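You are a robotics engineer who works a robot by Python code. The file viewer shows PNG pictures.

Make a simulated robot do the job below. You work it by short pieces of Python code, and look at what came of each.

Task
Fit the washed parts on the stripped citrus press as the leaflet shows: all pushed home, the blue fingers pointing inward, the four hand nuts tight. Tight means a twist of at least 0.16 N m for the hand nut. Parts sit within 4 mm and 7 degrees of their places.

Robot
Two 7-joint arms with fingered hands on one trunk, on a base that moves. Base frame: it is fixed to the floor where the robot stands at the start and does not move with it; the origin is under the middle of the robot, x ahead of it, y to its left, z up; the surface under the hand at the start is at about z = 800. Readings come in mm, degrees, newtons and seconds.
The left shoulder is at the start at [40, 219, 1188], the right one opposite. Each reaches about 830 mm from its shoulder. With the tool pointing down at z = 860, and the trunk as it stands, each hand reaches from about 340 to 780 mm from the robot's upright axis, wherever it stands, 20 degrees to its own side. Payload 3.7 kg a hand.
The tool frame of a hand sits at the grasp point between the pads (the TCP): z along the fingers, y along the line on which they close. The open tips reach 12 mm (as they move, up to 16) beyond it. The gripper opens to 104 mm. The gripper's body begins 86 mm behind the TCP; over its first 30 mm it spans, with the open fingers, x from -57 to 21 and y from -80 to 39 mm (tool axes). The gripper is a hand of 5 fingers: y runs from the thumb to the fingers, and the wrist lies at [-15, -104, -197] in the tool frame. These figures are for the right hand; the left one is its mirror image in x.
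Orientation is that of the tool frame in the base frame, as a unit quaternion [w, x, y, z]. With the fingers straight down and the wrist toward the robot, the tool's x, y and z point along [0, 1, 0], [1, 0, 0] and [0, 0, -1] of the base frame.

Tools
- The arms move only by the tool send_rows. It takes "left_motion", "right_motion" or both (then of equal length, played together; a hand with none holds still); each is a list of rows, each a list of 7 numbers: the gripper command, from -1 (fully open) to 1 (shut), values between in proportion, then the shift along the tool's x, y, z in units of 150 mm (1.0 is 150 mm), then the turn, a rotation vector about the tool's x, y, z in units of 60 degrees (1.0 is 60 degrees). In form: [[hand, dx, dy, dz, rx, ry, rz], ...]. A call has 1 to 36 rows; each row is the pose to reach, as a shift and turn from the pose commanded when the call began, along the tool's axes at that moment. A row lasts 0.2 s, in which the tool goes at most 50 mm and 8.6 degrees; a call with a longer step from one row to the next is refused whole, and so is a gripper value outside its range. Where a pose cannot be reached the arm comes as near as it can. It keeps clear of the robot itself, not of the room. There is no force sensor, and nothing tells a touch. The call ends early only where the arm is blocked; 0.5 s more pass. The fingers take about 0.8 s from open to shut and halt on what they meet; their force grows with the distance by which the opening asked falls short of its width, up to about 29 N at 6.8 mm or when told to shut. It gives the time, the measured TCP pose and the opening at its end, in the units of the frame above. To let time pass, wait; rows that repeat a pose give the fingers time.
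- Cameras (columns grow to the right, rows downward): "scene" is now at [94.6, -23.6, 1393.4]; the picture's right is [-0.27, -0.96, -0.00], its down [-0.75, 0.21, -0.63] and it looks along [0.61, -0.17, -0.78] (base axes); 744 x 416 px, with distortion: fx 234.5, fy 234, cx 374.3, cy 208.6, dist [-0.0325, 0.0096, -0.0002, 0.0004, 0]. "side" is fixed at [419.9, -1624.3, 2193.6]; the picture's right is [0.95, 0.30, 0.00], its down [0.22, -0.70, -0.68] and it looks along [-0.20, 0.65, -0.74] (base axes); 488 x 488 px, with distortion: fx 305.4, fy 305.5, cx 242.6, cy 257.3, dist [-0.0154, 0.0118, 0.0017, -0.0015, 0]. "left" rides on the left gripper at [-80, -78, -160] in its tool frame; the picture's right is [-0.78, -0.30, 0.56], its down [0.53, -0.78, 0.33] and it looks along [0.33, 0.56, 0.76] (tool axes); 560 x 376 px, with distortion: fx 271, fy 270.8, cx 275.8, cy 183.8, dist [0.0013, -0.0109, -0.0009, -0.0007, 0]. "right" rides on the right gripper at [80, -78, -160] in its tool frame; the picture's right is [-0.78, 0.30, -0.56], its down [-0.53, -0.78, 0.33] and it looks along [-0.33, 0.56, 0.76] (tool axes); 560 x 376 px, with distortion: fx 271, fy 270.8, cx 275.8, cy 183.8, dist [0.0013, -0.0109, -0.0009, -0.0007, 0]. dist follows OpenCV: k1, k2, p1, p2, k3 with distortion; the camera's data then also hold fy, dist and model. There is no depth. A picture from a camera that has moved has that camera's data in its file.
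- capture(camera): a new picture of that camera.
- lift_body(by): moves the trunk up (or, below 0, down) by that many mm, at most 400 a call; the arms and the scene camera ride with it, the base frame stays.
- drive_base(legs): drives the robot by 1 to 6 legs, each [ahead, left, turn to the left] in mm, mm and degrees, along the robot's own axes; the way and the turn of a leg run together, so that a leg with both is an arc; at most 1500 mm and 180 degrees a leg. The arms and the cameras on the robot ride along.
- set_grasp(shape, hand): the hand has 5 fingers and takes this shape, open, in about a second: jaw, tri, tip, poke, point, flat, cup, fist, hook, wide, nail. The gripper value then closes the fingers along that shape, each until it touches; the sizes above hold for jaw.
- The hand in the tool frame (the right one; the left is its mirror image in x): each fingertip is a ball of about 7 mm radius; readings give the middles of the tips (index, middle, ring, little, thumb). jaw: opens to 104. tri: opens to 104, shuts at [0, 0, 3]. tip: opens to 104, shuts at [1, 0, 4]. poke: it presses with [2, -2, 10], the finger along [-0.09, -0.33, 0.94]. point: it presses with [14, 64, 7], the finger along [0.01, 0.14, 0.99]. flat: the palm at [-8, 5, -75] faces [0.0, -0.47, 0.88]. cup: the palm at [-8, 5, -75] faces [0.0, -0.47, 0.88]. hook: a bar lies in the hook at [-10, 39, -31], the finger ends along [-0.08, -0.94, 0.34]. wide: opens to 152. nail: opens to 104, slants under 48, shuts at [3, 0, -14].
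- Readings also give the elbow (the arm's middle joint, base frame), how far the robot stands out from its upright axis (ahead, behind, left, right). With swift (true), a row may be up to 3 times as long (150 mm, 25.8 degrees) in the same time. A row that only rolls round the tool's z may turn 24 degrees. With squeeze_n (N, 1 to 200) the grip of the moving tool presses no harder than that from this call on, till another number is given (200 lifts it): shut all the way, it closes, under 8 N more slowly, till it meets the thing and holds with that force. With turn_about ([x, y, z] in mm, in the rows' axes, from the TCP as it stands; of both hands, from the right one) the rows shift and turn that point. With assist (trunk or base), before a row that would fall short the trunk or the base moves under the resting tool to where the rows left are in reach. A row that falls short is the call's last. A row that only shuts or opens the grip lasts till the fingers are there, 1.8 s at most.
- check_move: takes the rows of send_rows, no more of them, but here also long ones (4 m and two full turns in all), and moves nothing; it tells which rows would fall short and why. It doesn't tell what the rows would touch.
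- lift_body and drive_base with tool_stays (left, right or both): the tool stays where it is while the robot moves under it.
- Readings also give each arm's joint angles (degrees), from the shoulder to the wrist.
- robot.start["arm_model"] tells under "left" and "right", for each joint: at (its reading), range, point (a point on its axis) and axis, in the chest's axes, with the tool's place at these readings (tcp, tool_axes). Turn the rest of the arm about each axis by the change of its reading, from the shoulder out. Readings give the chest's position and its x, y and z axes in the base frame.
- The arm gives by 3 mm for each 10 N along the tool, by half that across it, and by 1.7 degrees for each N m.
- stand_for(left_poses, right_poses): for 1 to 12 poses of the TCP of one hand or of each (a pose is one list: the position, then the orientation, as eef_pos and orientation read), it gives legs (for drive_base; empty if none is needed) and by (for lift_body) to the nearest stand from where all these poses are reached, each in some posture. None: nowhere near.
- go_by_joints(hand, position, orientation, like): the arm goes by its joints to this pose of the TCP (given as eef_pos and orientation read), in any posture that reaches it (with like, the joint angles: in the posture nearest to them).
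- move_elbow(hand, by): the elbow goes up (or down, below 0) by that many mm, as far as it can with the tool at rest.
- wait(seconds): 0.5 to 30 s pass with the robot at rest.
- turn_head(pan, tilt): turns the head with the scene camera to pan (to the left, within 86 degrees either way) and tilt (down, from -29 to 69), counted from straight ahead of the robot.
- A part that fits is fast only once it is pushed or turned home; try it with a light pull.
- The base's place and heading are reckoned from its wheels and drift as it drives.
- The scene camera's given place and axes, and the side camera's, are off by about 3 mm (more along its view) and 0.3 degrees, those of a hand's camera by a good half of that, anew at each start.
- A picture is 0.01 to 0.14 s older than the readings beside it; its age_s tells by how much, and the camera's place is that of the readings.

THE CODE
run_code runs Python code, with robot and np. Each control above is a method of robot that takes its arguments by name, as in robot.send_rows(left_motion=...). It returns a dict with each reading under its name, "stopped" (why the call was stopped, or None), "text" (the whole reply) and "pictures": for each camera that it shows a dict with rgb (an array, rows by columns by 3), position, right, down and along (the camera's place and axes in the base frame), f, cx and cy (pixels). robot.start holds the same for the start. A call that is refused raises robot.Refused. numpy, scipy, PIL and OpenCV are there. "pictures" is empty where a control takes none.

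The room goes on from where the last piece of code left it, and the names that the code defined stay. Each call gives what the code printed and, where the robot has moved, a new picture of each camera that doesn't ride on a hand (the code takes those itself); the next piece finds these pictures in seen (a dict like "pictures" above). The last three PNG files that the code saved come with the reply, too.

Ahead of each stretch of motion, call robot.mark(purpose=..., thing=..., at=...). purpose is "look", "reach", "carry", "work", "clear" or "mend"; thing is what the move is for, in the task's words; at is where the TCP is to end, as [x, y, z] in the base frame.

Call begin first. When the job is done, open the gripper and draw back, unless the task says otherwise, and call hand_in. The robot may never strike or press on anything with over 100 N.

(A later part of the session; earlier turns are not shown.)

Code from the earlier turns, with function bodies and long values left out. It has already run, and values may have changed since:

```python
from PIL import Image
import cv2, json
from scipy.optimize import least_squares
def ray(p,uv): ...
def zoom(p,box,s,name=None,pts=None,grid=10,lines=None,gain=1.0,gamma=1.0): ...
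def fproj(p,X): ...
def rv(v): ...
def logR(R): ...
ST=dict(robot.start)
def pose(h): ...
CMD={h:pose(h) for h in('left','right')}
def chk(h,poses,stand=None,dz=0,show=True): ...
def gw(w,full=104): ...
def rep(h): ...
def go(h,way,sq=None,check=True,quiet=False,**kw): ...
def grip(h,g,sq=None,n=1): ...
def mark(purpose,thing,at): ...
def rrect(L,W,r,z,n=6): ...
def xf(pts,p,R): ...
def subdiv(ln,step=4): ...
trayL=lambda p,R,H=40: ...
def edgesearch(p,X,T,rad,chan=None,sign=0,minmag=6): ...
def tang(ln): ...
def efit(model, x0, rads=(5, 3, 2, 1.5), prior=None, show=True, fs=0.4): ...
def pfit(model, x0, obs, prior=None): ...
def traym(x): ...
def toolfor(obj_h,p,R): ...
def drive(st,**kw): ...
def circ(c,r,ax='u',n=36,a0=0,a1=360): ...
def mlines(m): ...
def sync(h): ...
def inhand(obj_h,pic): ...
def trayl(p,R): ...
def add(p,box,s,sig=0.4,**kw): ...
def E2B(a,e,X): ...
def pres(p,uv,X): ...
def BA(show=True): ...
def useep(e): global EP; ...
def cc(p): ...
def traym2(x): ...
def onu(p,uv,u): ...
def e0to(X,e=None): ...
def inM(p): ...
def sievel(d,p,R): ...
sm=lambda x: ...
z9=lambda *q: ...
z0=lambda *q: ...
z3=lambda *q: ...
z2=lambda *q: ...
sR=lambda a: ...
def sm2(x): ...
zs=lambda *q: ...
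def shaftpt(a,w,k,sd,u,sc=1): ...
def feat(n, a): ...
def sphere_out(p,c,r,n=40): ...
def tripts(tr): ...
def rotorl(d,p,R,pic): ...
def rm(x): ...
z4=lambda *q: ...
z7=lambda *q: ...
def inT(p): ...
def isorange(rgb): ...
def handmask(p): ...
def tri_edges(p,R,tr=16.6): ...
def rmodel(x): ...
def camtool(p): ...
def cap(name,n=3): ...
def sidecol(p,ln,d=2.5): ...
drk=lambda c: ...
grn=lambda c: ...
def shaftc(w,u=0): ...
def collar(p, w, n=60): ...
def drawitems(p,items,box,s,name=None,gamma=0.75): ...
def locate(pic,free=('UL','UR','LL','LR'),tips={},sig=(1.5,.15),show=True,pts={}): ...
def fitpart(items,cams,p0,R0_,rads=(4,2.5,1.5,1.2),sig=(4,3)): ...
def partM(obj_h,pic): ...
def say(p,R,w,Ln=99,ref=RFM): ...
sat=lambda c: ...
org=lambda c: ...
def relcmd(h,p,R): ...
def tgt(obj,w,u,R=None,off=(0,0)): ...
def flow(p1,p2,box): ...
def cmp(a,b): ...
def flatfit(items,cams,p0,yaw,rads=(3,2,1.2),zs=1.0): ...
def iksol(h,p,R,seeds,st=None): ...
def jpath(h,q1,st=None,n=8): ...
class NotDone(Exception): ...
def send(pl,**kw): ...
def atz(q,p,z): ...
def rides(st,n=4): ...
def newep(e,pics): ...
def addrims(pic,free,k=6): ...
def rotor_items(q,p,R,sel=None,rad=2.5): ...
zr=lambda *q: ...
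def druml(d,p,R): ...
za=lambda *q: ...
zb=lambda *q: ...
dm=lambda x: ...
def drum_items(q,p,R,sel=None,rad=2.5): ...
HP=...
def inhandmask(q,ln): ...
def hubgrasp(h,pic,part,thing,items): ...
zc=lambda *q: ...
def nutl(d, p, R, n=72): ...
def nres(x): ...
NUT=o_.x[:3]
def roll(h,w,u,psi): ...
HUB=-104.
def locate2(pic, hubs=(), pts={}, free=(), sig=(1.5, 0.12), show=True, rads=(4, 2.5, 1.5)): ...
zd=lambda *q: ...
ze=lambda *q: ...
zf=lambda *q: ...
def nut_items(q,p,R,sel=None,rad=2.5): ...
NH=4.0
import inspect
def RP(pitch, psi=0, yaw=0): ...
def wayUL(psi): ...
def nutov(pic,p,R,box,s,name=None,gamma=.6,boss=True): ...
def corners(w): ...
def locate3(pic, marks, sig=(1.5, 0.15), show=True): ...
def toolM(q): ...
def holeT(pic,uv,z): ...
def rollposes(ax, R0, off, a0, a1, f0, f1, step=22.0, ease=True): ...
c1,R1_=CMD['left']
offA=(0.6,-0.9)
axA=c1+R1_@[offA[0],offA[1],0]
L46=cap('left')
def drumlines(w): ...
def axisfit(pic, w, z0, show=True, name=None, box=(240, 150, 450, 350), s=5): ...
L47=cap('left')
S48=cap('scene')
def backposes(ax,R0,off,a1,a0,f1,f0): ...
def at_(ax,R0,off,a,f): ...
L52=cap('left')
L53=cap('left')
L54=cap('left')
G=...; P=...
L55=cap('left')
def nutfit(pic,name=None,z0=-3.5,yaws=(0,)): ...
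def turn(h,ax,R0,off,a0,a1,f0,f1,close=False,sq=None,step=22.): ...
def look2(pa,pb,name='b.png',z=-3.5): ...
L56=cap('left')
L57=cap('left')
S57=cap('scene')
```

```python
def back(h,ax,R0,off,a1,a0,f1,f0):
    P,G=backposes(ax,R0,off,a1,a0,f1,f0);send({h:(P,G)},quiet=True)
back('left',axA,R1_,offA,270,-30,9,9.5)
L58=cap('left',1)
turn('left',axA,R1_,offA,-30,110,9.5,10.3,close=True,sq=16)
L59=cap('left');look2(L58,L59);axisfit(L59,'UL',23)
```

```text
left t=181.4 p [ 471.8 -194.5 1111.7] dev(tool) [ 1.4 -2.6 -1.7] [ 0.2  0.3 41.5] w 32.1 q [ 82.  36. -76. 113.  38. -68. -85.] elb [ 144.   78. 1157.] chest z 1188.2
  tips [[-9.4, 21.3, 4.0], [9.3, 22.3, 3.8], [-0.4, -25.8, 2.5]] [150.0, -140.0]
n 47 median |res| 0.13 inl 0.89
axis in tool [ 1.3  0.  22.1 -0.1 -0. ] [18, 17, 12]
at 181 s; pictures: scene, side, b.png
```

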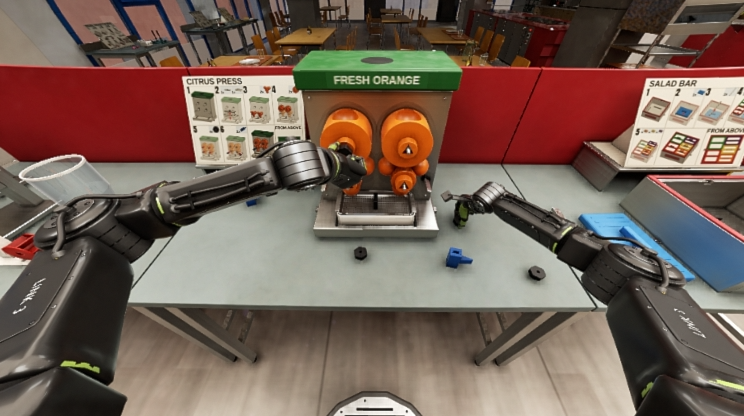

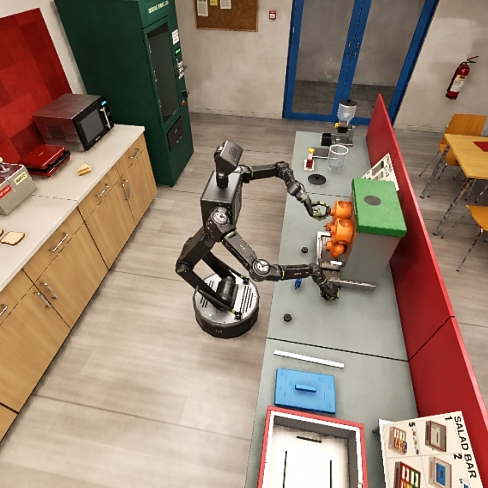

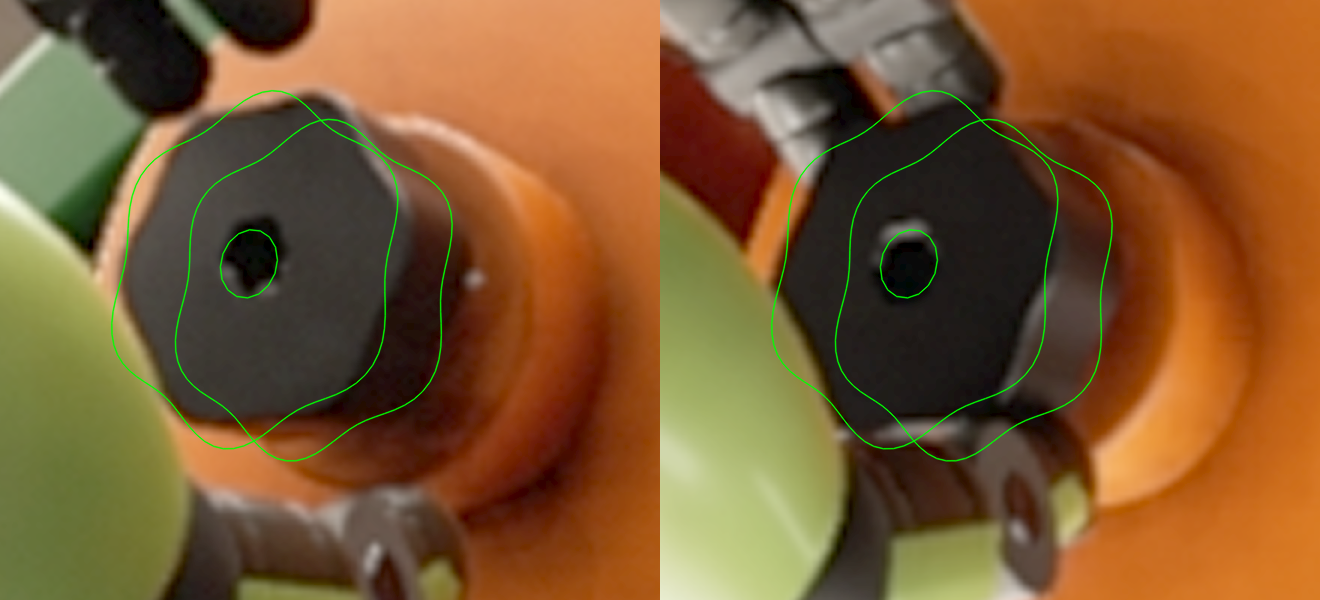

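```python
CMD['left']=at_(axA,R1_,offA,151.5,10.8)
_send1=globals().get('_send1',send)
def send(pl,**kw):
    _send1(pl,**kw)
    for h in pl:
        p,R=pose(h);e=np.degrees(np.linalg.norm(logR(CMD[h][1].T@R)));d=np.linalg.norm(p-CMD[h][0])
        if e>3.5 or d>14 or 'short' in ST['text']: print('FELL SHORT?',h,round(e,1),round(d,1));print(ST['text']);raise NotDone('short')
    return True
turn('left',axA,R1_,offA,151.5,280,10.8,11)
L60=cap('left');look2(L59,L60);axisfit(L60,'UL',23)
```

```text
left t=183.2 p [ 470.7 -196.1 1112.3] dev(tool) [-1.3 -0.6 -3.7] [ 0.1 -0.3  0.1] w 31.1 q [ 107.   -0. -131.   95.   33. -116. -145.] elb [ 211. -102. 1267.] chest z 1186.2
  tips [[-10.5, 22.3, 3.5], [8.9, 22.9, 3.6], [-1.3, -25.6, 3.4]] [20.0, -260.0]
n 54 median |res| 0.13 inl 0.93
axis in tool [ 2.3  0.1 22.1  0.1  0.3] [19, 22, 9]
at 183 s; pictures: scene, side, b.png
```

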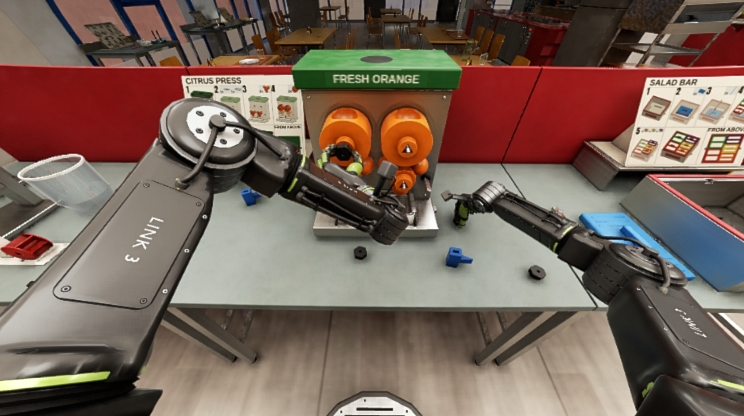

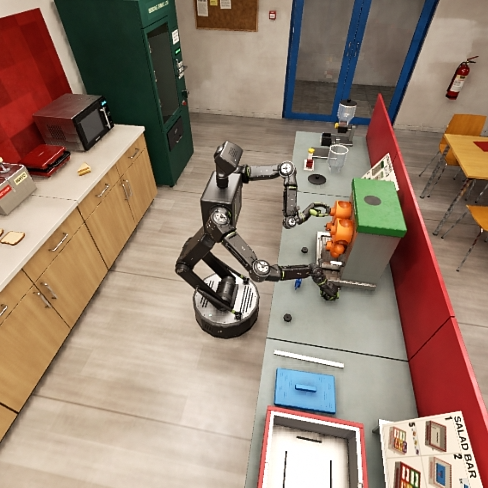

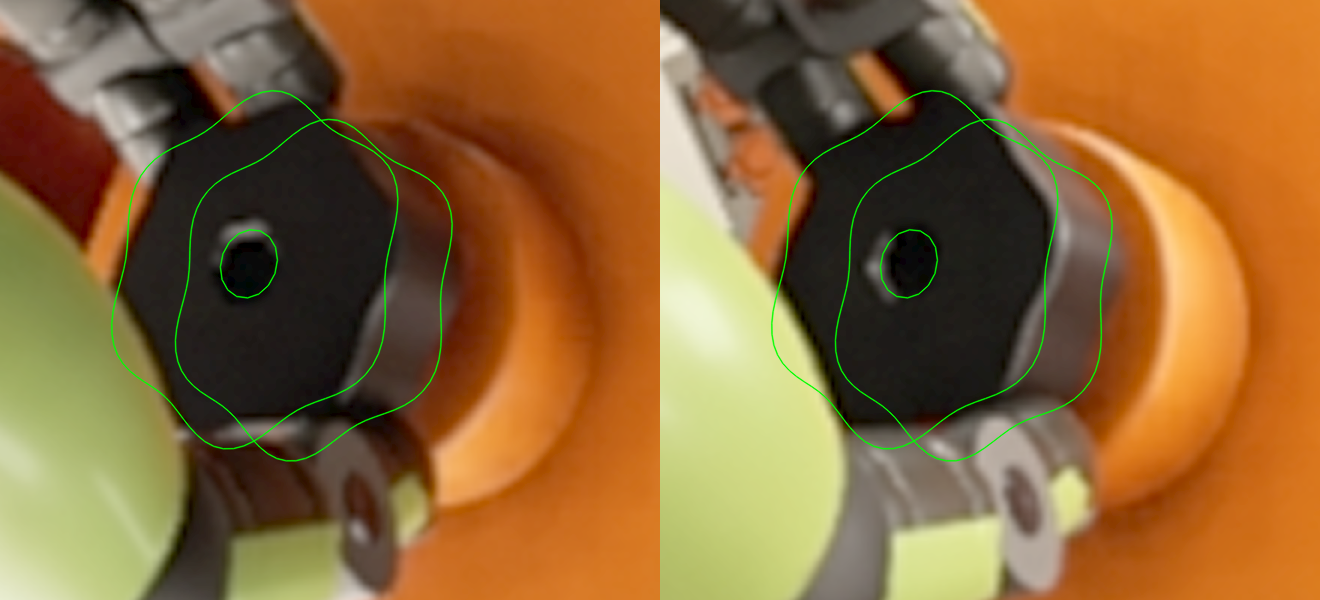

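```python
back('left',axA,R1_,offA,280,58,11,11)
L61=cap('left',1)
turn('left',axA,R1_,offA,58,158,11,11.3,close=True,sq=16)
L62=cap('left');look2(L61,L62);axisfit(L62,'UL',22)
```

```text
left t=190.7 p [ 471.  -194.2 1110.9] dev(tool) [-0.8 -2.1 -3.5] [-0.   0.  -0.2] w 33.3 q [ 88.  35. -82. 112.  40. -70. -86.] elb [ 152.   74. 1178.] chest z 1186.9
  tips [[-9.4, 22.0, 4.1], [9.2, 22.5, 4.4], [-0.2, -26.4, 2.4]] [140.0, -140.0]
n 49 median |res| 0.15 inl 0.84
axis in tool [ 2.6  0.  21.8  0.1 -0. ] [19, 16, 10]
at 191 s; pictures: scene, side, b.png
```

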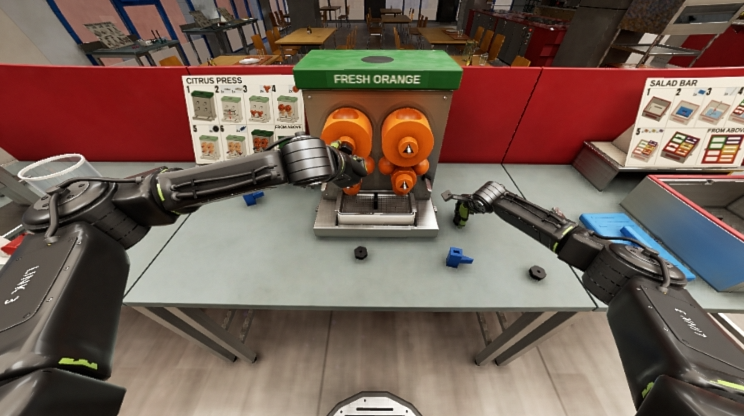

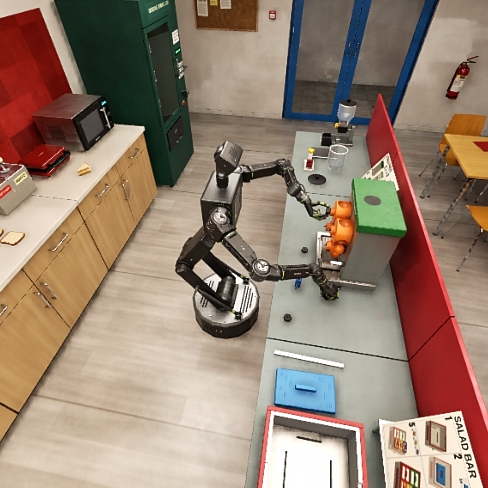

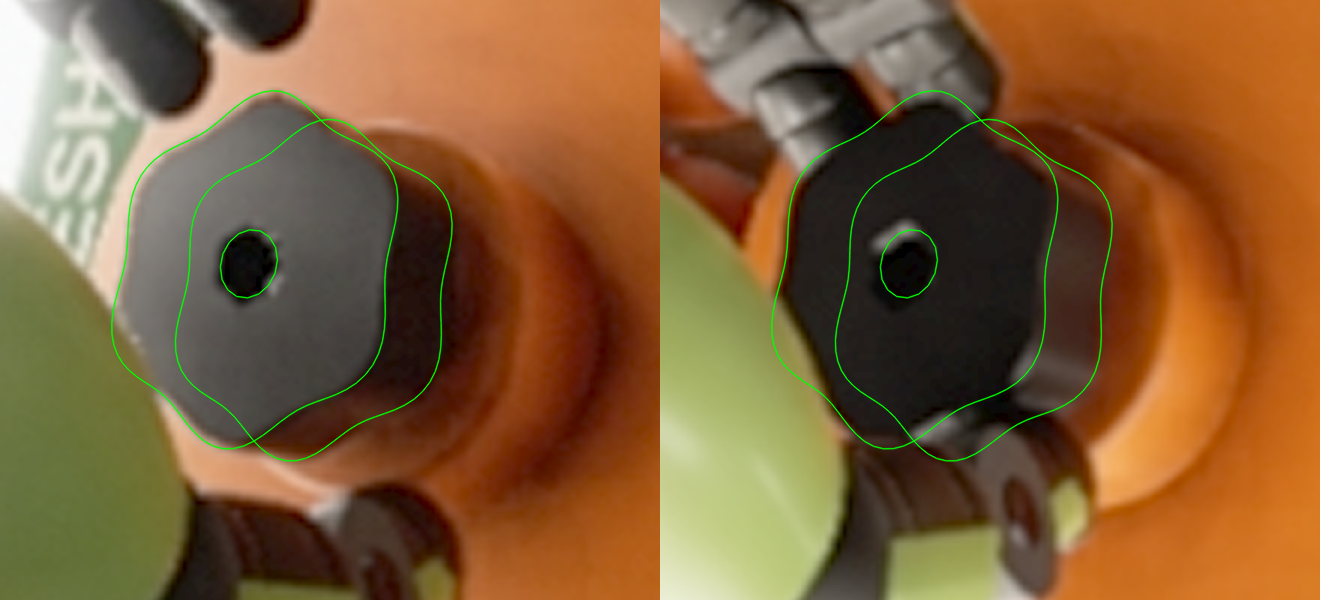

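```python
turn('left',axA,R1_,offA,158,268,11.3,11.7)
L63=cap('left');look2(L62,L63);axisfit(L63,'UL',22)
```

```text
left t=192.4 p [ 472.3 -197.1 1114.2] dev(tool) [-3.2 -2.3 -2.9] [-0.1 -0.3 -0.2] w 31.8 q [ 106.    2. -126.   95.   36. -113. -139.] elb [ 207.  -93. 1266.] chest z 1186.5
  tips [[-9.4, 22.0, 4.1], [9.2, 22.5, 4.4], [-0.7, -25.8, 3.0]] [30.0, -250.0]
n 55 median |res| 0.13 inl 0.98
axis in tool [ 2.9  0.3 21.1 -0.1  0.4] [18, 22, 10]
at 192 s; pictures: scene, side, b.png
```

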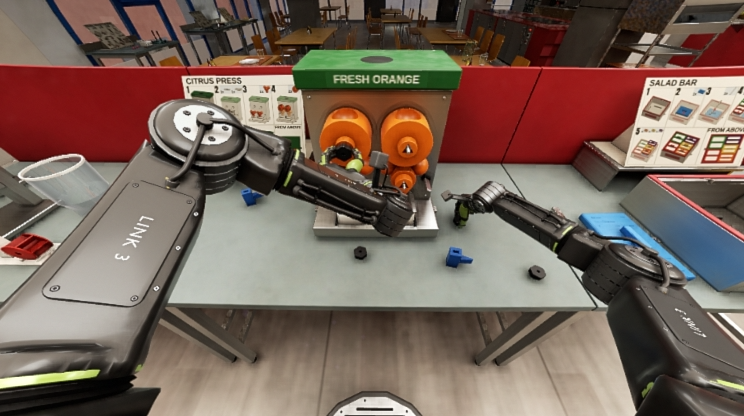

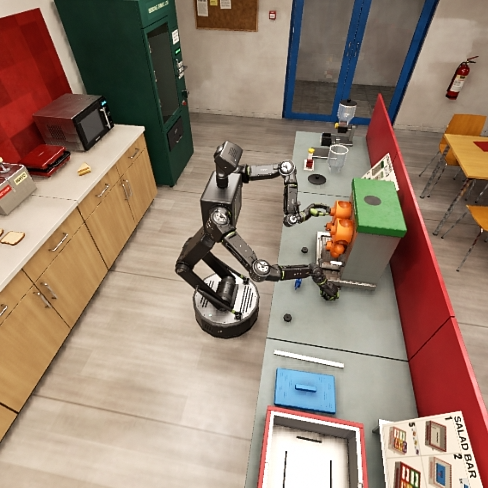

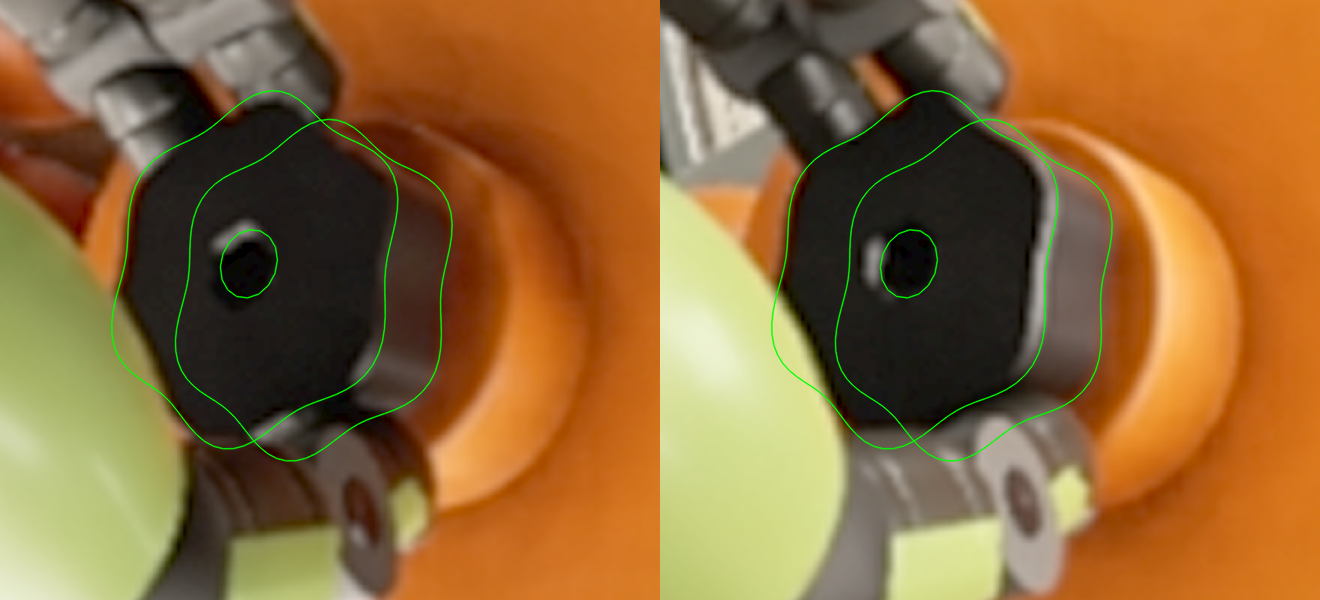

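```python
back('left',axA,R1_,offA,268,28,11.7,11.7)
L64=cap('left',1)
turn('left',axA,R1_,offA,28,138,11.7,12,close=True,sq=16)
L65=cap('left');look2(L64,L65);axisfit(L65,'UL',21)
```

```text
left t=199.0 p [ 472.7 -192.2 1108.5] dev(tool) [-3.3 -1.9 -2.3] [ 0.4 -0.2  0.5] w 32.8 q [ 83.  40. -79. 114.  36. -57. -73.] elb [ 132.   98. 1158.] chest z 1187.9
  tips [[-8.9, 20.6, 3.0], [9.1, 23.4, 4.2], [-1.3, -25.8, 2.9]] [160.0, -120.0]
n 44 median |res| 0.17 inl 0.89
axis in tool [-2.7 -1.8 15.7 -1.2  4.1] [15, 16, 12]
at 199 s; pictures: scene, side, b.png
```

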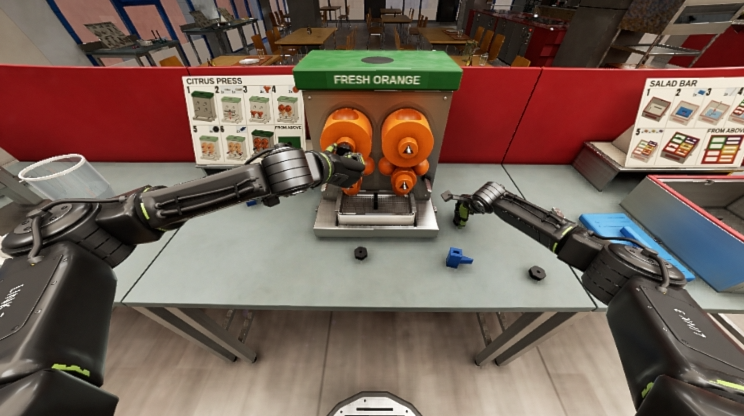

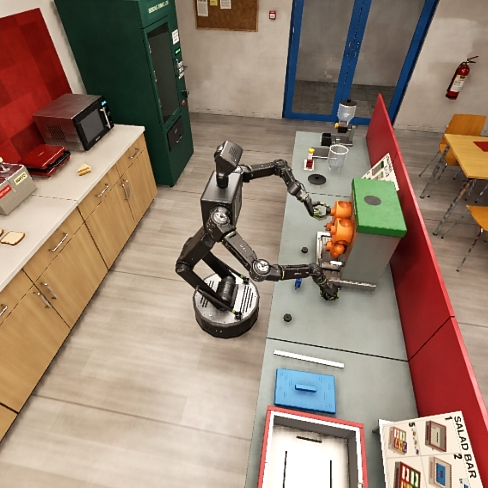

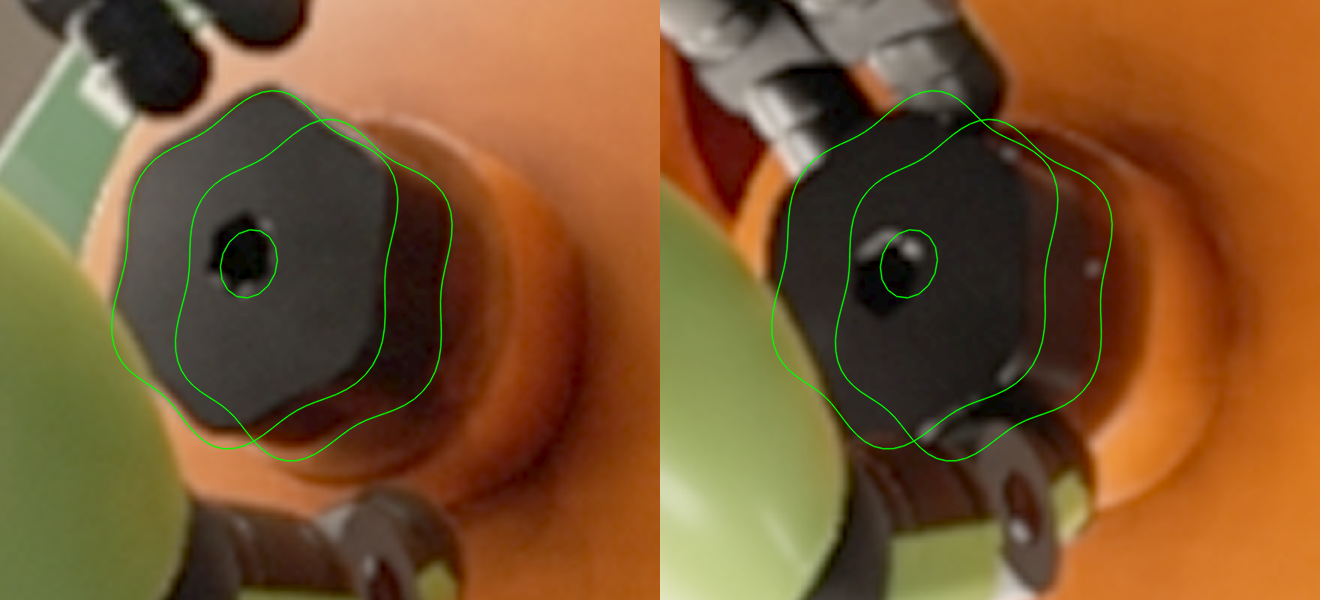

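```python
turn('left',axA,R1_,offA,138,163,12,12,step=9)
L66=cap('left');axisfit(L66,'UL',21);S66=cap('scene')
box=(235,190,345,290)
Image.fromarray(np.hstack([zoom(p,box,6,grid=0,gamma=.5) for p in(L65,L66)])).save('b.png')
```

```text
left t=200.1 p [ 472.9 -192.2 1110.1] dev(tool) [-2.9 -1.7 -2.1] [0.2 0.1 0.3] w 32.8 q [ 92.  34. -87. 111.  41. -72. -87.] elb [ 153.   68. 1198.] chest z 1188.0
  tips [[-8.9, 19.9, 4.2], [9.1, 23.4, 4.2], [-1.3, -25.8, 2.9]] [140.0, -150.0]
n 42 median |res| 0.12 inl 0.83
axis in tool [-2.  -1.3 14.  -0.8  3.3] [18, 13, 10]
at 200 s; pictures: scene, side, b.png
```

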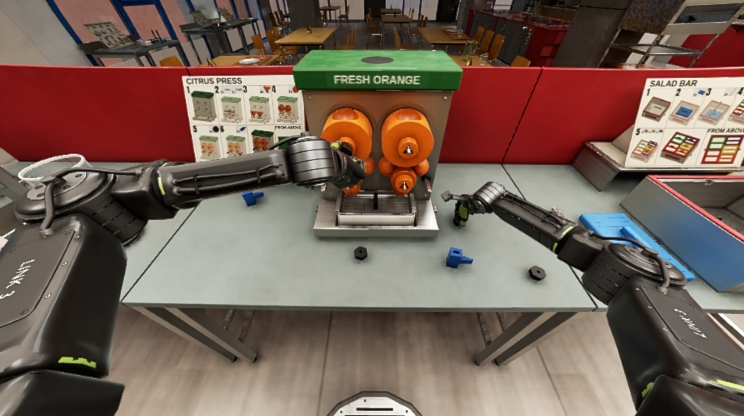

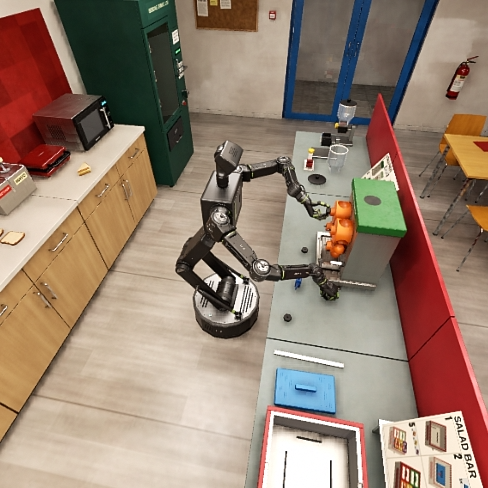

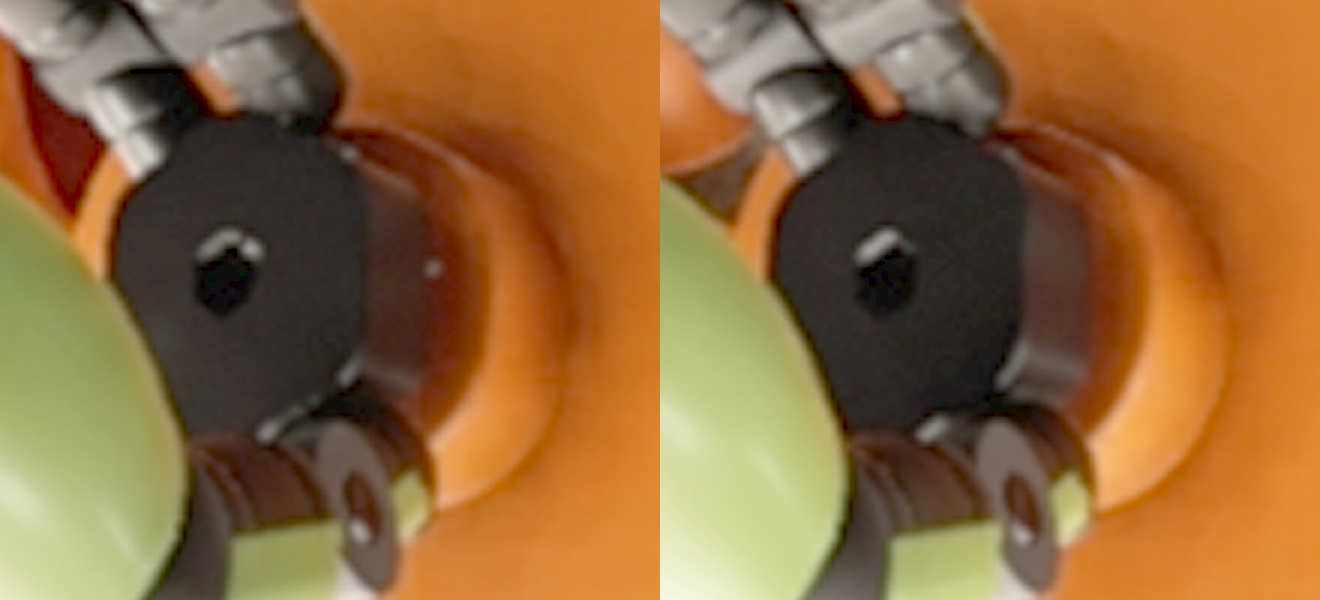

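```python
turn('left',axA,R1_,offA,163,265,12,12.3)
L67=cap('left');axisfit(L67,'UL',21);S67=cap('scene')
Image.fromarray(np.hstack([zoom(p,box,6,grid=0,gamma=.5) for p in(L66,L67)])).save('b.png')
Image.fromarray(np.hstack([zoom(S48,(320,130,370,180),12,grid=0,gamma=.8),zoom(S67,(320,130,370,180),12,grid=0,gamma=.8)])).save('c.png')
```

```text
left t=201.8 p [ 472.9 -188.8 1121.4] dev(tool) [-11.   5.  -2.] [-0.9 -0.7 -0.3] w 22.7 q [ 109.    2. -126.   95.   39. -111. -136.] elb [ 202.  -91. 1278.] chest z 1186.0
  tips [[-8.2, 12.7, 2.3], [9.7, 20.0, 3.8], [-15.5, -11.1, 0.5]] [40.0, -250.0]
n 45 median |res| 0.13 inl 0.91
axis in tool [11.2 -5.3 19.4 -0.   0.5] [13, 18, 12]
at 202 s; pictures: scene, side, b.png, c.png
```

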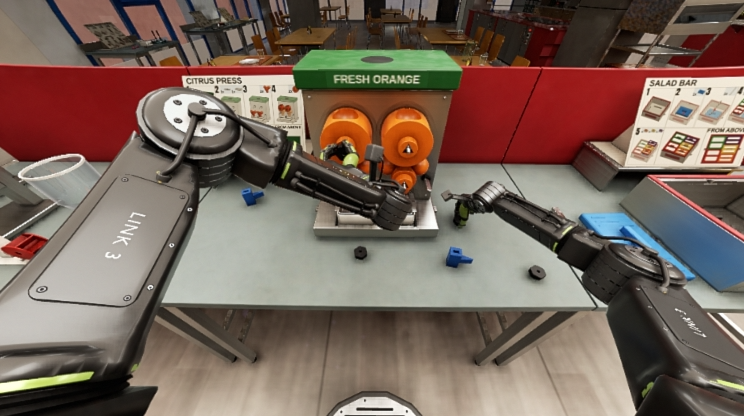

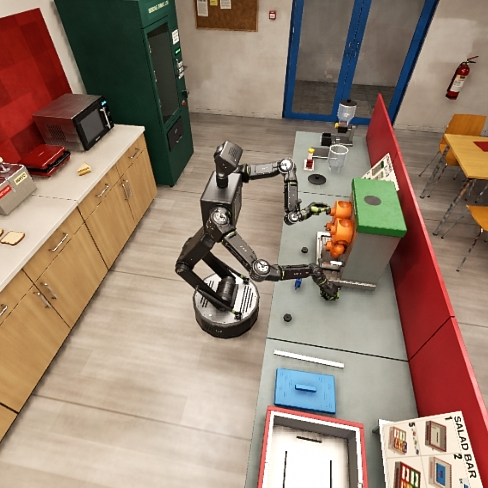

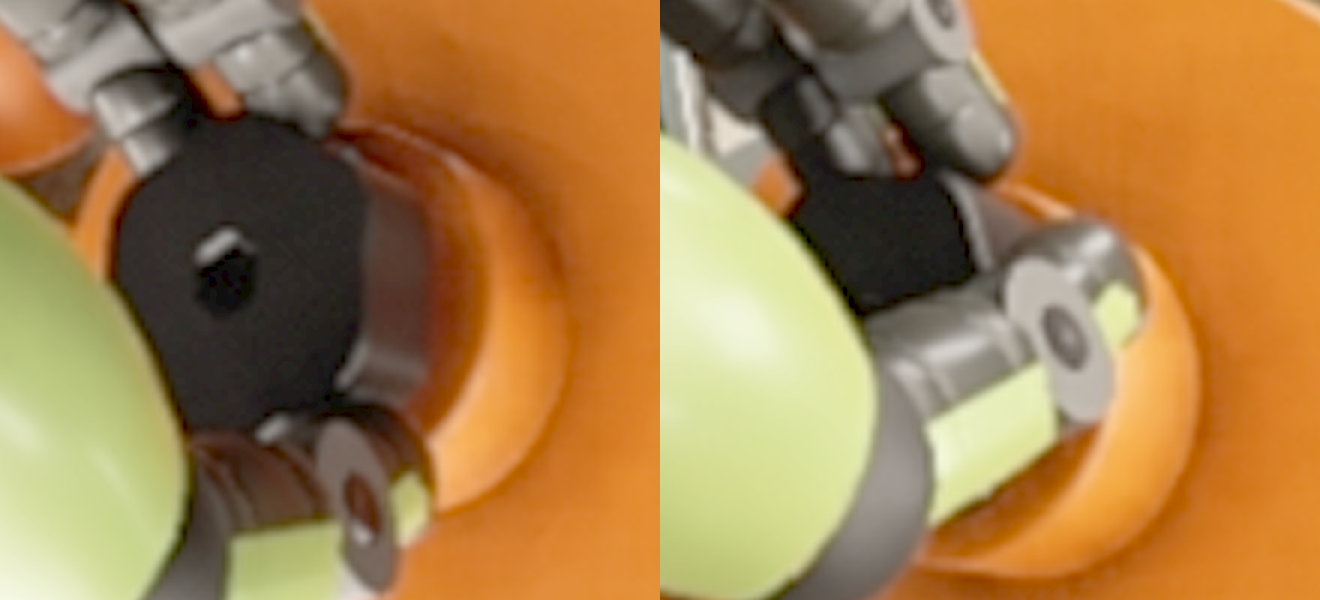

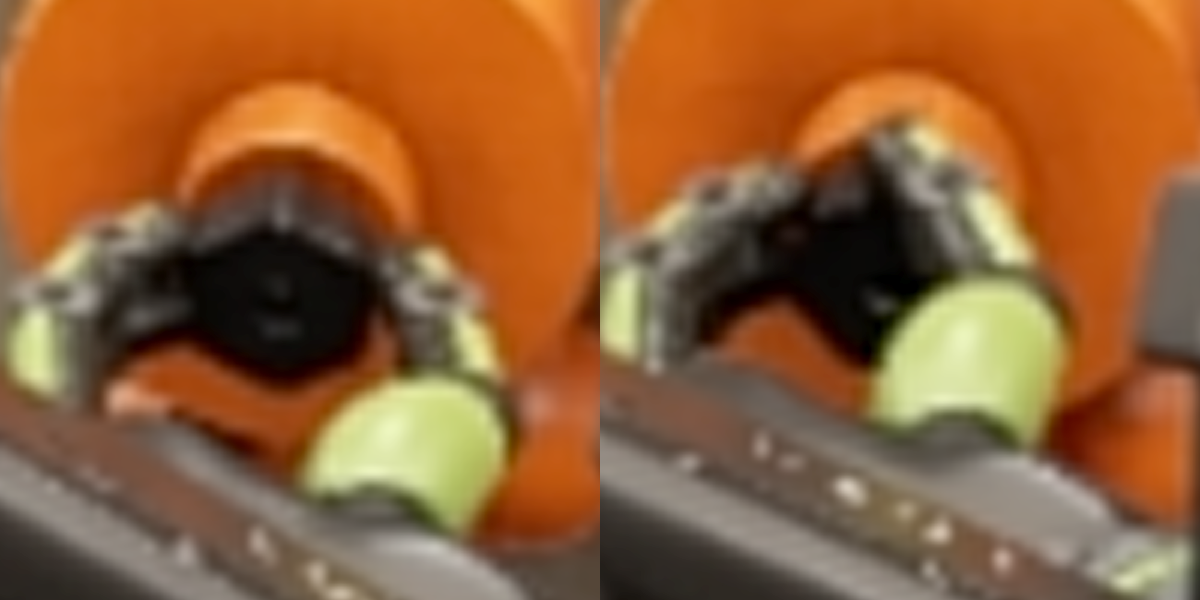

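```python
mark('clear','hand nut (upper left)',CMD['left'][0])
send({'left':([CMD['left']],[gw(62)])},check=False)
print(ST['text'])
L68=cap('left');axisfit(L68,'UL',21);S68=cap('scene')
look2(L63,L68)
Image.fromarray(np.hstack([zoom(S48,(320,130,370,180),12,grid=0,gamma=.8),zoom(S68,(320,130,370,180),12,grid=0,gamma=.8)])).save('c.png')
```

```text
left t=203.8 p [ 472.1 -195.3 1113.3] dev(tool) [-2.4 -0.6 -3.5] [ 0.1 -0.3 -0.2] w 62.6 q [ 108.    1. -127.   96.   39. -111. -135.] elb [ 204.  -94. 1277.] chest z 1185.1
time: 203.8
left_eef_pos: [472.1, -195.3, 1113.3]
left_orientation: [0.709, -0.072, 0.702, 0.008]
left_width: 62.6
left_shape: tri
left_fingertips: [[-9.4, 38.4, 4.1], [8.6, 39.3, 3.9], [24.6, -7.4, -55.4], [36.9, -8.9, -62.4], [0.5, -38.3, 3.1]]
left_joint angles: [108.4, 1.3, -126.7, 95.5, 38.9, -110.9, -135.0]
left_elbow: [203.6, -93.9, 1276.9]
right_eef_pos: [574.2, -555.1, 818.0]
right_orientation: [-0.002, 0.721, 0.692, 0.0]
right_width: 32.8
right_shape: tri
right_fingertips: [[7.8, 22.8, 3.9], [-9.3, 21.9, 3.7], [-24.8, -4.1, -66.1], [-37.6, -6.9, -69.8], [0.1, -26.1, 2.5]]
right_joint angles: [65.5, 37.1, -78.0, 62.9, 47.6, -49.7, 46.7]
right_elbow: [215.3, -702.2, 1080.8]
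left joints allow a turn about the tool's z of: [30.0, -250.0]
trunk travel left (down, up): [-425.0, 47.0]
robot x, y, heading: [-111.8, -342.2, 6.8]
stands out: [716.0, 326.0, 283.0, 465.0]
chest position: [-109.7, -344.0, 1185.1]
chest axes: [[0.993, 0.1177, -0.0031], [-0.1177, 0.993, 0.0013], [0.0032, -0.001, 1.0]]
head pan, tilt: [0.1, 43.9]
n 55 median |res| 0.16 inl 0.95
axis in tool [ 1.6 -0.2 20.9 -0.   0.1] [19, 22, 9]
at 204 s; pictures: scene, side, b.png, c.png
```

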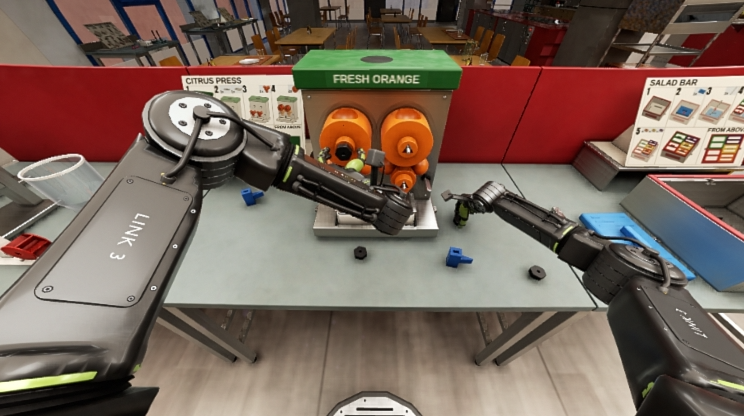

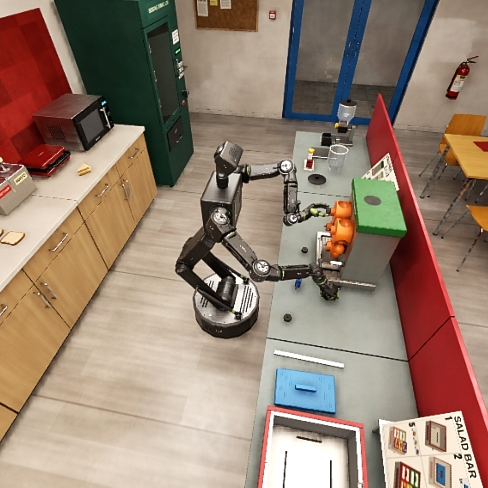

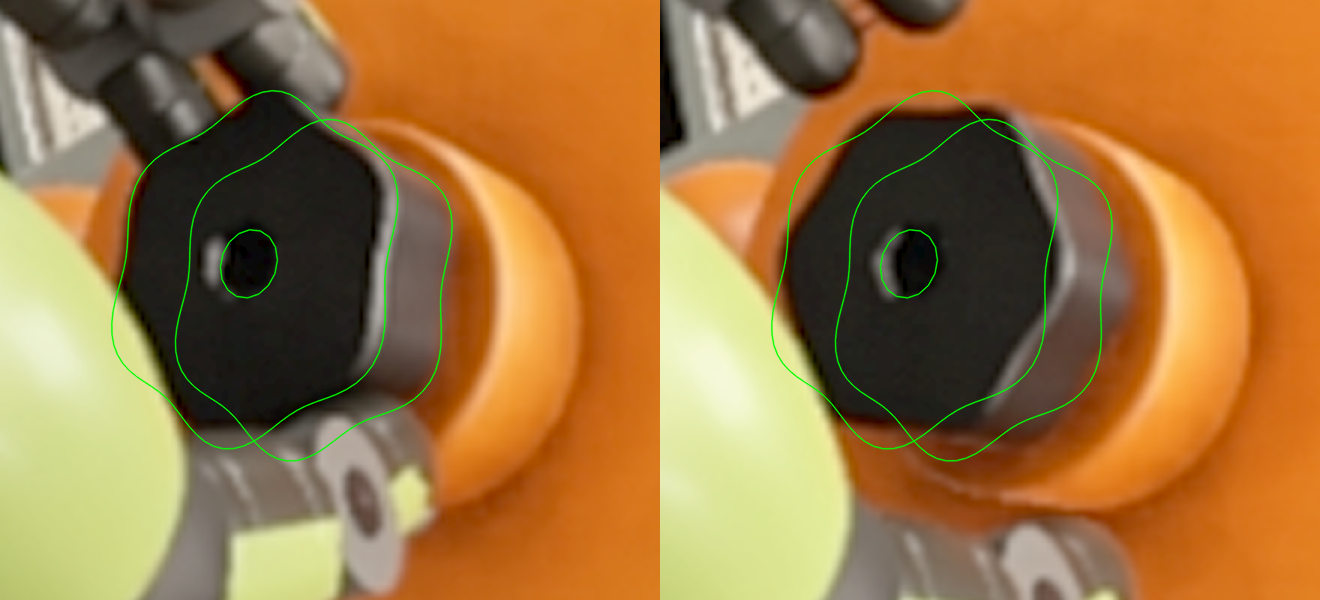

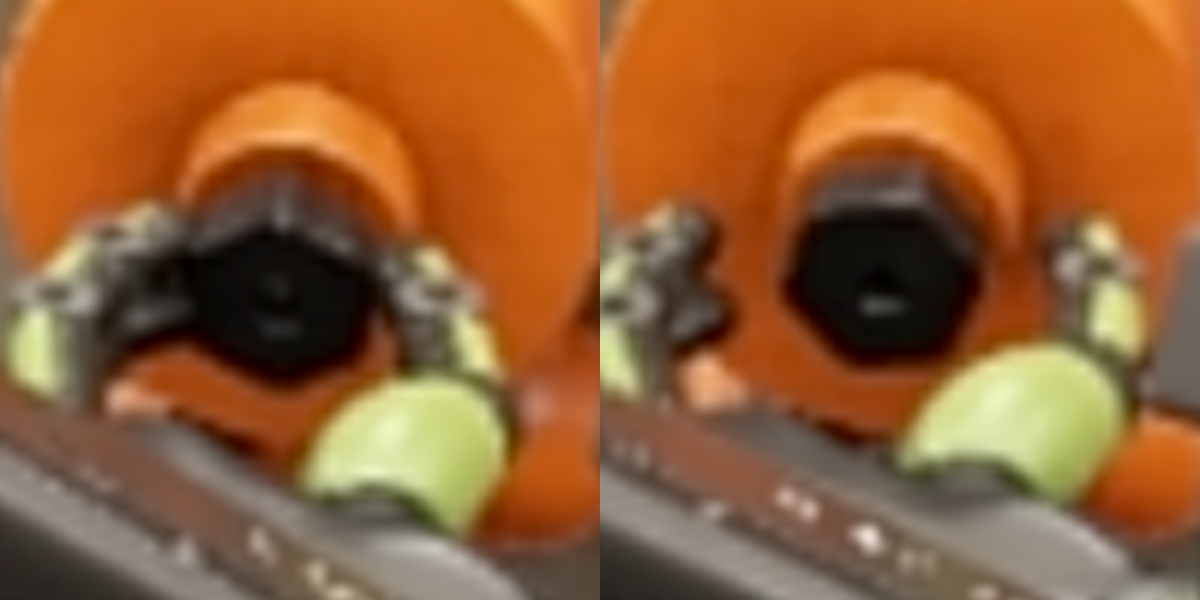

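```python
def nutphase(pic,z0=-3,show=True,name=None):
    # nut's turn in the tool frame from its silhouette against the orange hub, axis along the tool
    t=inT(pic);im=pic['rgb'].astype(np.float32);ch=cv2.GaussianBlur((im[...,0]-im[...,2])/(im.sum(2)/3+25),(0,0),.6)
    best=None
    for y0 in(-25,-15,-5,5,15,25):
        x=np.array([.5,-.7,y0],float)
        L_=lambda x:nutl(NUT,np.array([x[0],x[1],z0]),rv([0,0,x[2]]),96)[:2]
        for rad in(3,2,1.5):
            ls=L_(x);U=[fproj(t,l).astype(np.float32) for l in ls];sels=[]
            for k in(0,1):
                i,o=sidecol(t,ls[k],3.5)
                s_=np.array([cv2.pointPolygonTest(U[1-k],(float(a),float(b)),True)<-0.3 for a,b in U[k]])&(i.max(1)<130)&(o[:,0]>i[:,0]+25)&(o[:,0]>1.4*o[:,1])
                sels.append(s_)
            hole=lambda x:xf(circ([0,0,0],NH,'z',16),np.array([x[0],x[1],z0]),np.eye(3))
            mod=lambda x:[(t,l,dict(sel=s_,chan=lambda im:im[...,0]-im[...,2])) for l,s_ in zip(L_(x),sels)]+[(t,hole(x),dict(chan=lambda im:im.mean(2),min=2,w=.5))]
            x=efit(mod,x,rads=(rad,),prior=lambda x:(x-[.5,-.7,y0])/[4,4,30],show=False)
        sc=np.exp(-(efit.last.fun/.5)**2).sum()
        if best is None or sc>best[0]: best=(sc,x,mod(x))
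    x=best[1].copy();x[2]=(x[2]+30)%60-30
    if show: print('nut x,y,phase',x.round(1),'score %.0f'%best[0])
    if name: drawitems(t,best[2],(220,170,360,300) if pic['name']=='left' else (190,170,330,300),7,name)
    return x
for p in(L55,L58,L61,L63,L64,L65,L66): nutphase(p)
nutphase(L68,name='a.png')
```

```text
nut x,y,phase [ 0.3 -0.2  2.6] score 59
nut x,y,phase [-0.7 -0.3 18.8] score 56
nut x,y,phase [ 1.3 -1.3  0.4] score 38
nut x,y,phase [ 1.3 -0.9 -1.6] score 47
nut x,y,phase [1.5 0.6 0.8] score 45
nut x,y,phase [ 0.  -1.4 25.7] score 19
nut x,y,phase [ 3.8 -1.4 -5.3] score 35
nut x,y,phase [-0.2 -1.4 29.6] score 71
at 204 s; pictures: a.png
```

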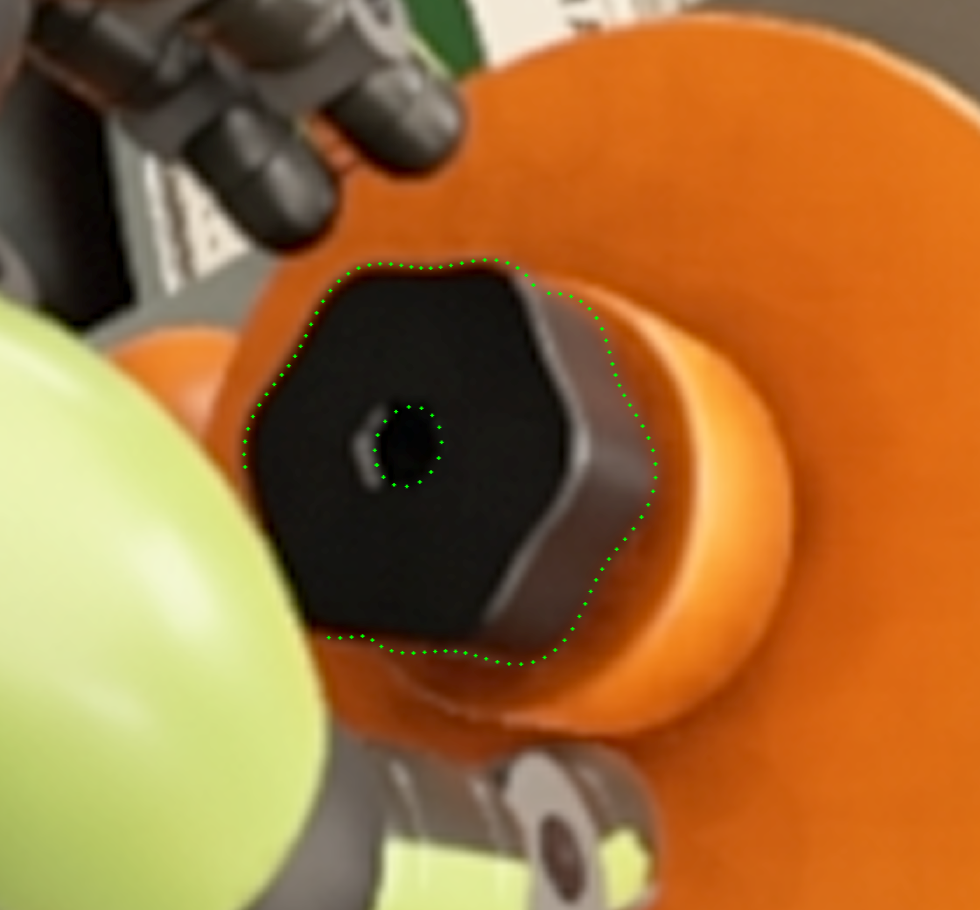

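```python
def scenept(q,uv):
    o=q['position'];d=ray(q,uv);best=(2500,None)
    def hit(ax,val,ok):
        if abs(d[ax])<1e-6: return 1e9
        t=(val-o[ax])/d[ax]
        return t if t>0 and ok(o+d*t) else 1e9
    ts=[2500,hit(0,0,lambda P:abs(P[1])<190 and 847<P[2]<1290),hit(2,847,lambda P:abs(P[1])<198 and -133<P[0]<0),hit(2,798.4,lambda P:-372<P[0]<320),hit(0,320,lambda P:P[2]<1100),hit(2,0,lambda P:True)]
    for w in('UL','UR'): ts.append(hit(0,-82,lambda P:np.linalg.norm((P-shaftc(w))[1:])<65))
    for w in('UL','UR','LL','LR'): ts.append(hit(0,HUB,lambda P:np.linalg.norm((P-shaftc(w))[1:])<24))
    return o+d*min(ts)
def relrot(pa,pb,guess,show=True):
    # true motion of the tool between two hand pictures (tool axes of the first)
    qa=inM(pa);tp,tR=toolM(qa);t=inT(pa);H,W=pa['rgb'].shape[:2]
    ga,gb=[cv2.cvtColor(np.array(p['rgb']).astype(np.uint8),cv2.COLOR_RGB2GRAY) for p in(pa,pb)]
    mask=np.full((H,W),255,np.uint8);cv2.fillPoly(mask,[HP.reshape(-1,2).astype(np.int32)],0);cv2.circle(mask,(278,232),62,0,-1)
    if pa['name']=='right': mask=np.roll(mask[:,::-1],-9,1).copy()
    mask=cv2.erode(mask,np.ones((21,21),np.uint8))
    U=cv2.goodFeaturesToTrack(ga,300,.01,6,mask=mask).reshape(-1,2)
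    X=np.array([(scenept(qa,u)-tp)@tR for u in U])
    pr=lambda x:fproj(t,(X-x[:3])@rv(x[3:]))
    x=np.array([0,0,0,0,0,guess],float)
    for it in range(2):
        # warp the second picture back by a homography so that the tracker sees no turn
        Hm,_=cv2.findHomography(U,pr(x).astype(np.float32),0);wb=cv2.warpPerspective(gb,Hm,(W,H),flags=cv2.INTER_CUBIC|cv2.WARP_INVERSE_MAP)
        V0=cv2.perspectiveTransform(pr(x).astype(np.float32).reshape(-1,1,2),np.linalg.inv(Hm))
        V,ok,err=cv2.calcOpticalFlowPyrLK(ga,wb,U.reshape(-1,1,2),V0.copy(),winSize=(13,13),maxLevel=1,flags=cv2.OPTFLOW_USE_INITIAL_FLOW)
        V=cv2.perspectiveTransform(V,Hm).reshape(-1,2);ok=ok.ravel().astype(bool)&(err.ravel()<14)&(V[:,0]>8)&(V[:,0]<W-8)&(V[:,1]>8)&(V[:,1]<H-8)
        o=least_squares(lambda x:np.r_[(pr(x)-V)[ok].ravel(),x[:3]/8],x,loss='cauchy',f_scale=.3);x=o.x
    if show: print('moved',x[:3].round(1),'turned',x[3:].round(2).tolist(),'n',ok.sum(),'res %.2f'%np.median(np.abs(o.fun)))
    return x
relrot(L52,L53,20);relrot(L65,L66,25);relrot(L46,L47,30);relrot(L53,L54,0)
```

```text
moved [ 2.4 -2.4 -0.1] turned [-0.13, -0.04, 20.59] n 108 res 0.25
moved [-1.2 -6.5 -5.3] turned [0.59, 1.01, 23.79] n 119 res 1.78
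moved [ 4.2 -3.4  2.4] turned [0.6, 0.14, 29.35] n 149 res 0.55
moved [ 0.2 -0.2 -0.9] turned [-0.12, -0.09, 0.12] n 213 res 0.15
at 204 s; pictures: none, as the robot has not moved
```

```python
src=inspect.getsource(relrot)
src=src.replace("o=least_squares(lambda x:np.r_[(pr(x)-V)[ok].ravel(),x[:3]/8],x,loss='cauchy',f_scale=.3);x=o.x",
"""e=fproj(t,(t['position']+(X-t['position'])*1.2-x[:3])@rv(x[3:]))-pr(x);n_=np.linalg.norm(e,axis=1)[:,None];e=e/(n_+1e-9);wl=1/np.sqrt(1+(n_[:,0]/.25)**2)
        def f(x):
            r=pr(x)-V;return np.r_[((r*e).sum(1)*wl)[ok],(r[:,0]*e[:,1]-r[:,1]*e[:,0])[ok],x[:3]/3]
        o=least_squares(f,x,loss='cauchy',f_scale=.3);x=o.x""")
exec(src)
relrot(L52,L53,20);relrot(L65,L66,25);relrot(L46,L47,30);relrot(L53,L54,0)
mark('work','hand nut (upper left): check it is tight',CMD['left'][0])
P=rollposes(axA,R1_,offA,265,234.5,12.3,13,step=12)
send({'left':(P+[P[-1]],[gw(62)]*len(P)+[1.])},squeeze_n=16)
L69=cap('left');nutphase(L69);print(ST['left_fingertips'])
send({'left':([at_(axA,R1_,offA,a,13) for a in(237,239.5)],[1.,1.])})
L70=cap('left');nutphase(L70);print(ST['left_fingertips']);relrot(L69,L70,5)
look2(L69,L70)
```

```text
moved [ 1.5 -1.7  0.3] turned [-0.11, -0.08, 20.55] n 108 res 0.15
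moved [ 0.5 -4.7 -0.5] turned [0.12, 0.38, 23.4] n 126 res 0.12
moved [11.8 -8.2  4.9] turned [-0.03, 0.05, 30.12] n 128 res 0.22
moved [ 0.1 -0.3 -0.9] turned [-0.12, -0.08, 0.11] n 212 res 0.15
left t=206.9 p [ 473.5 -194.5 1111.8] dev(tool) [-1.2 -0.8 -2.8] [-0.  -0.1 -0.1] w 32.7 q [ 106.   10. -113.   99.   42. -103. -121.] elb [ 201.  -46. 1266.] chest z 1185.1
nut x,y,phase [ 0.9 -2.1 -4. ] score 41
[[-9.7, 20.5, 3.9], [8.6, 21.8, 3.8], [24.5, -7.2, -60.8], [36.0, -5.9, -66.0], [-0.5, -27.1, 3.0]]
left t=207.7 p [ 473.2 -193.7 1110.6] dev(tool) [-0.6  0.7 -3. ] [-0.  -0.  -0.6] w 32.2 q [ 106.    9. -115.   98.   41. -105. -123.] elb [ 201.  -53. 1267.] chest z 1185.1
nut x,y,phase [-0.4 -1.9 -5.8] score 46
[[-8.5, 22.8, 4.4], [8.6, 21.8, 3.8], [24.5, -5.9, -64.9], [37.0, -4.6, -70.0], [-2.7, -26.6, 3.2]]
moved [ 1.2  0.  -1.4] turned [0.06, 0.29, 4.62] n 286 res 0.11
at 208 s; pictures: scene, side, b.png
```

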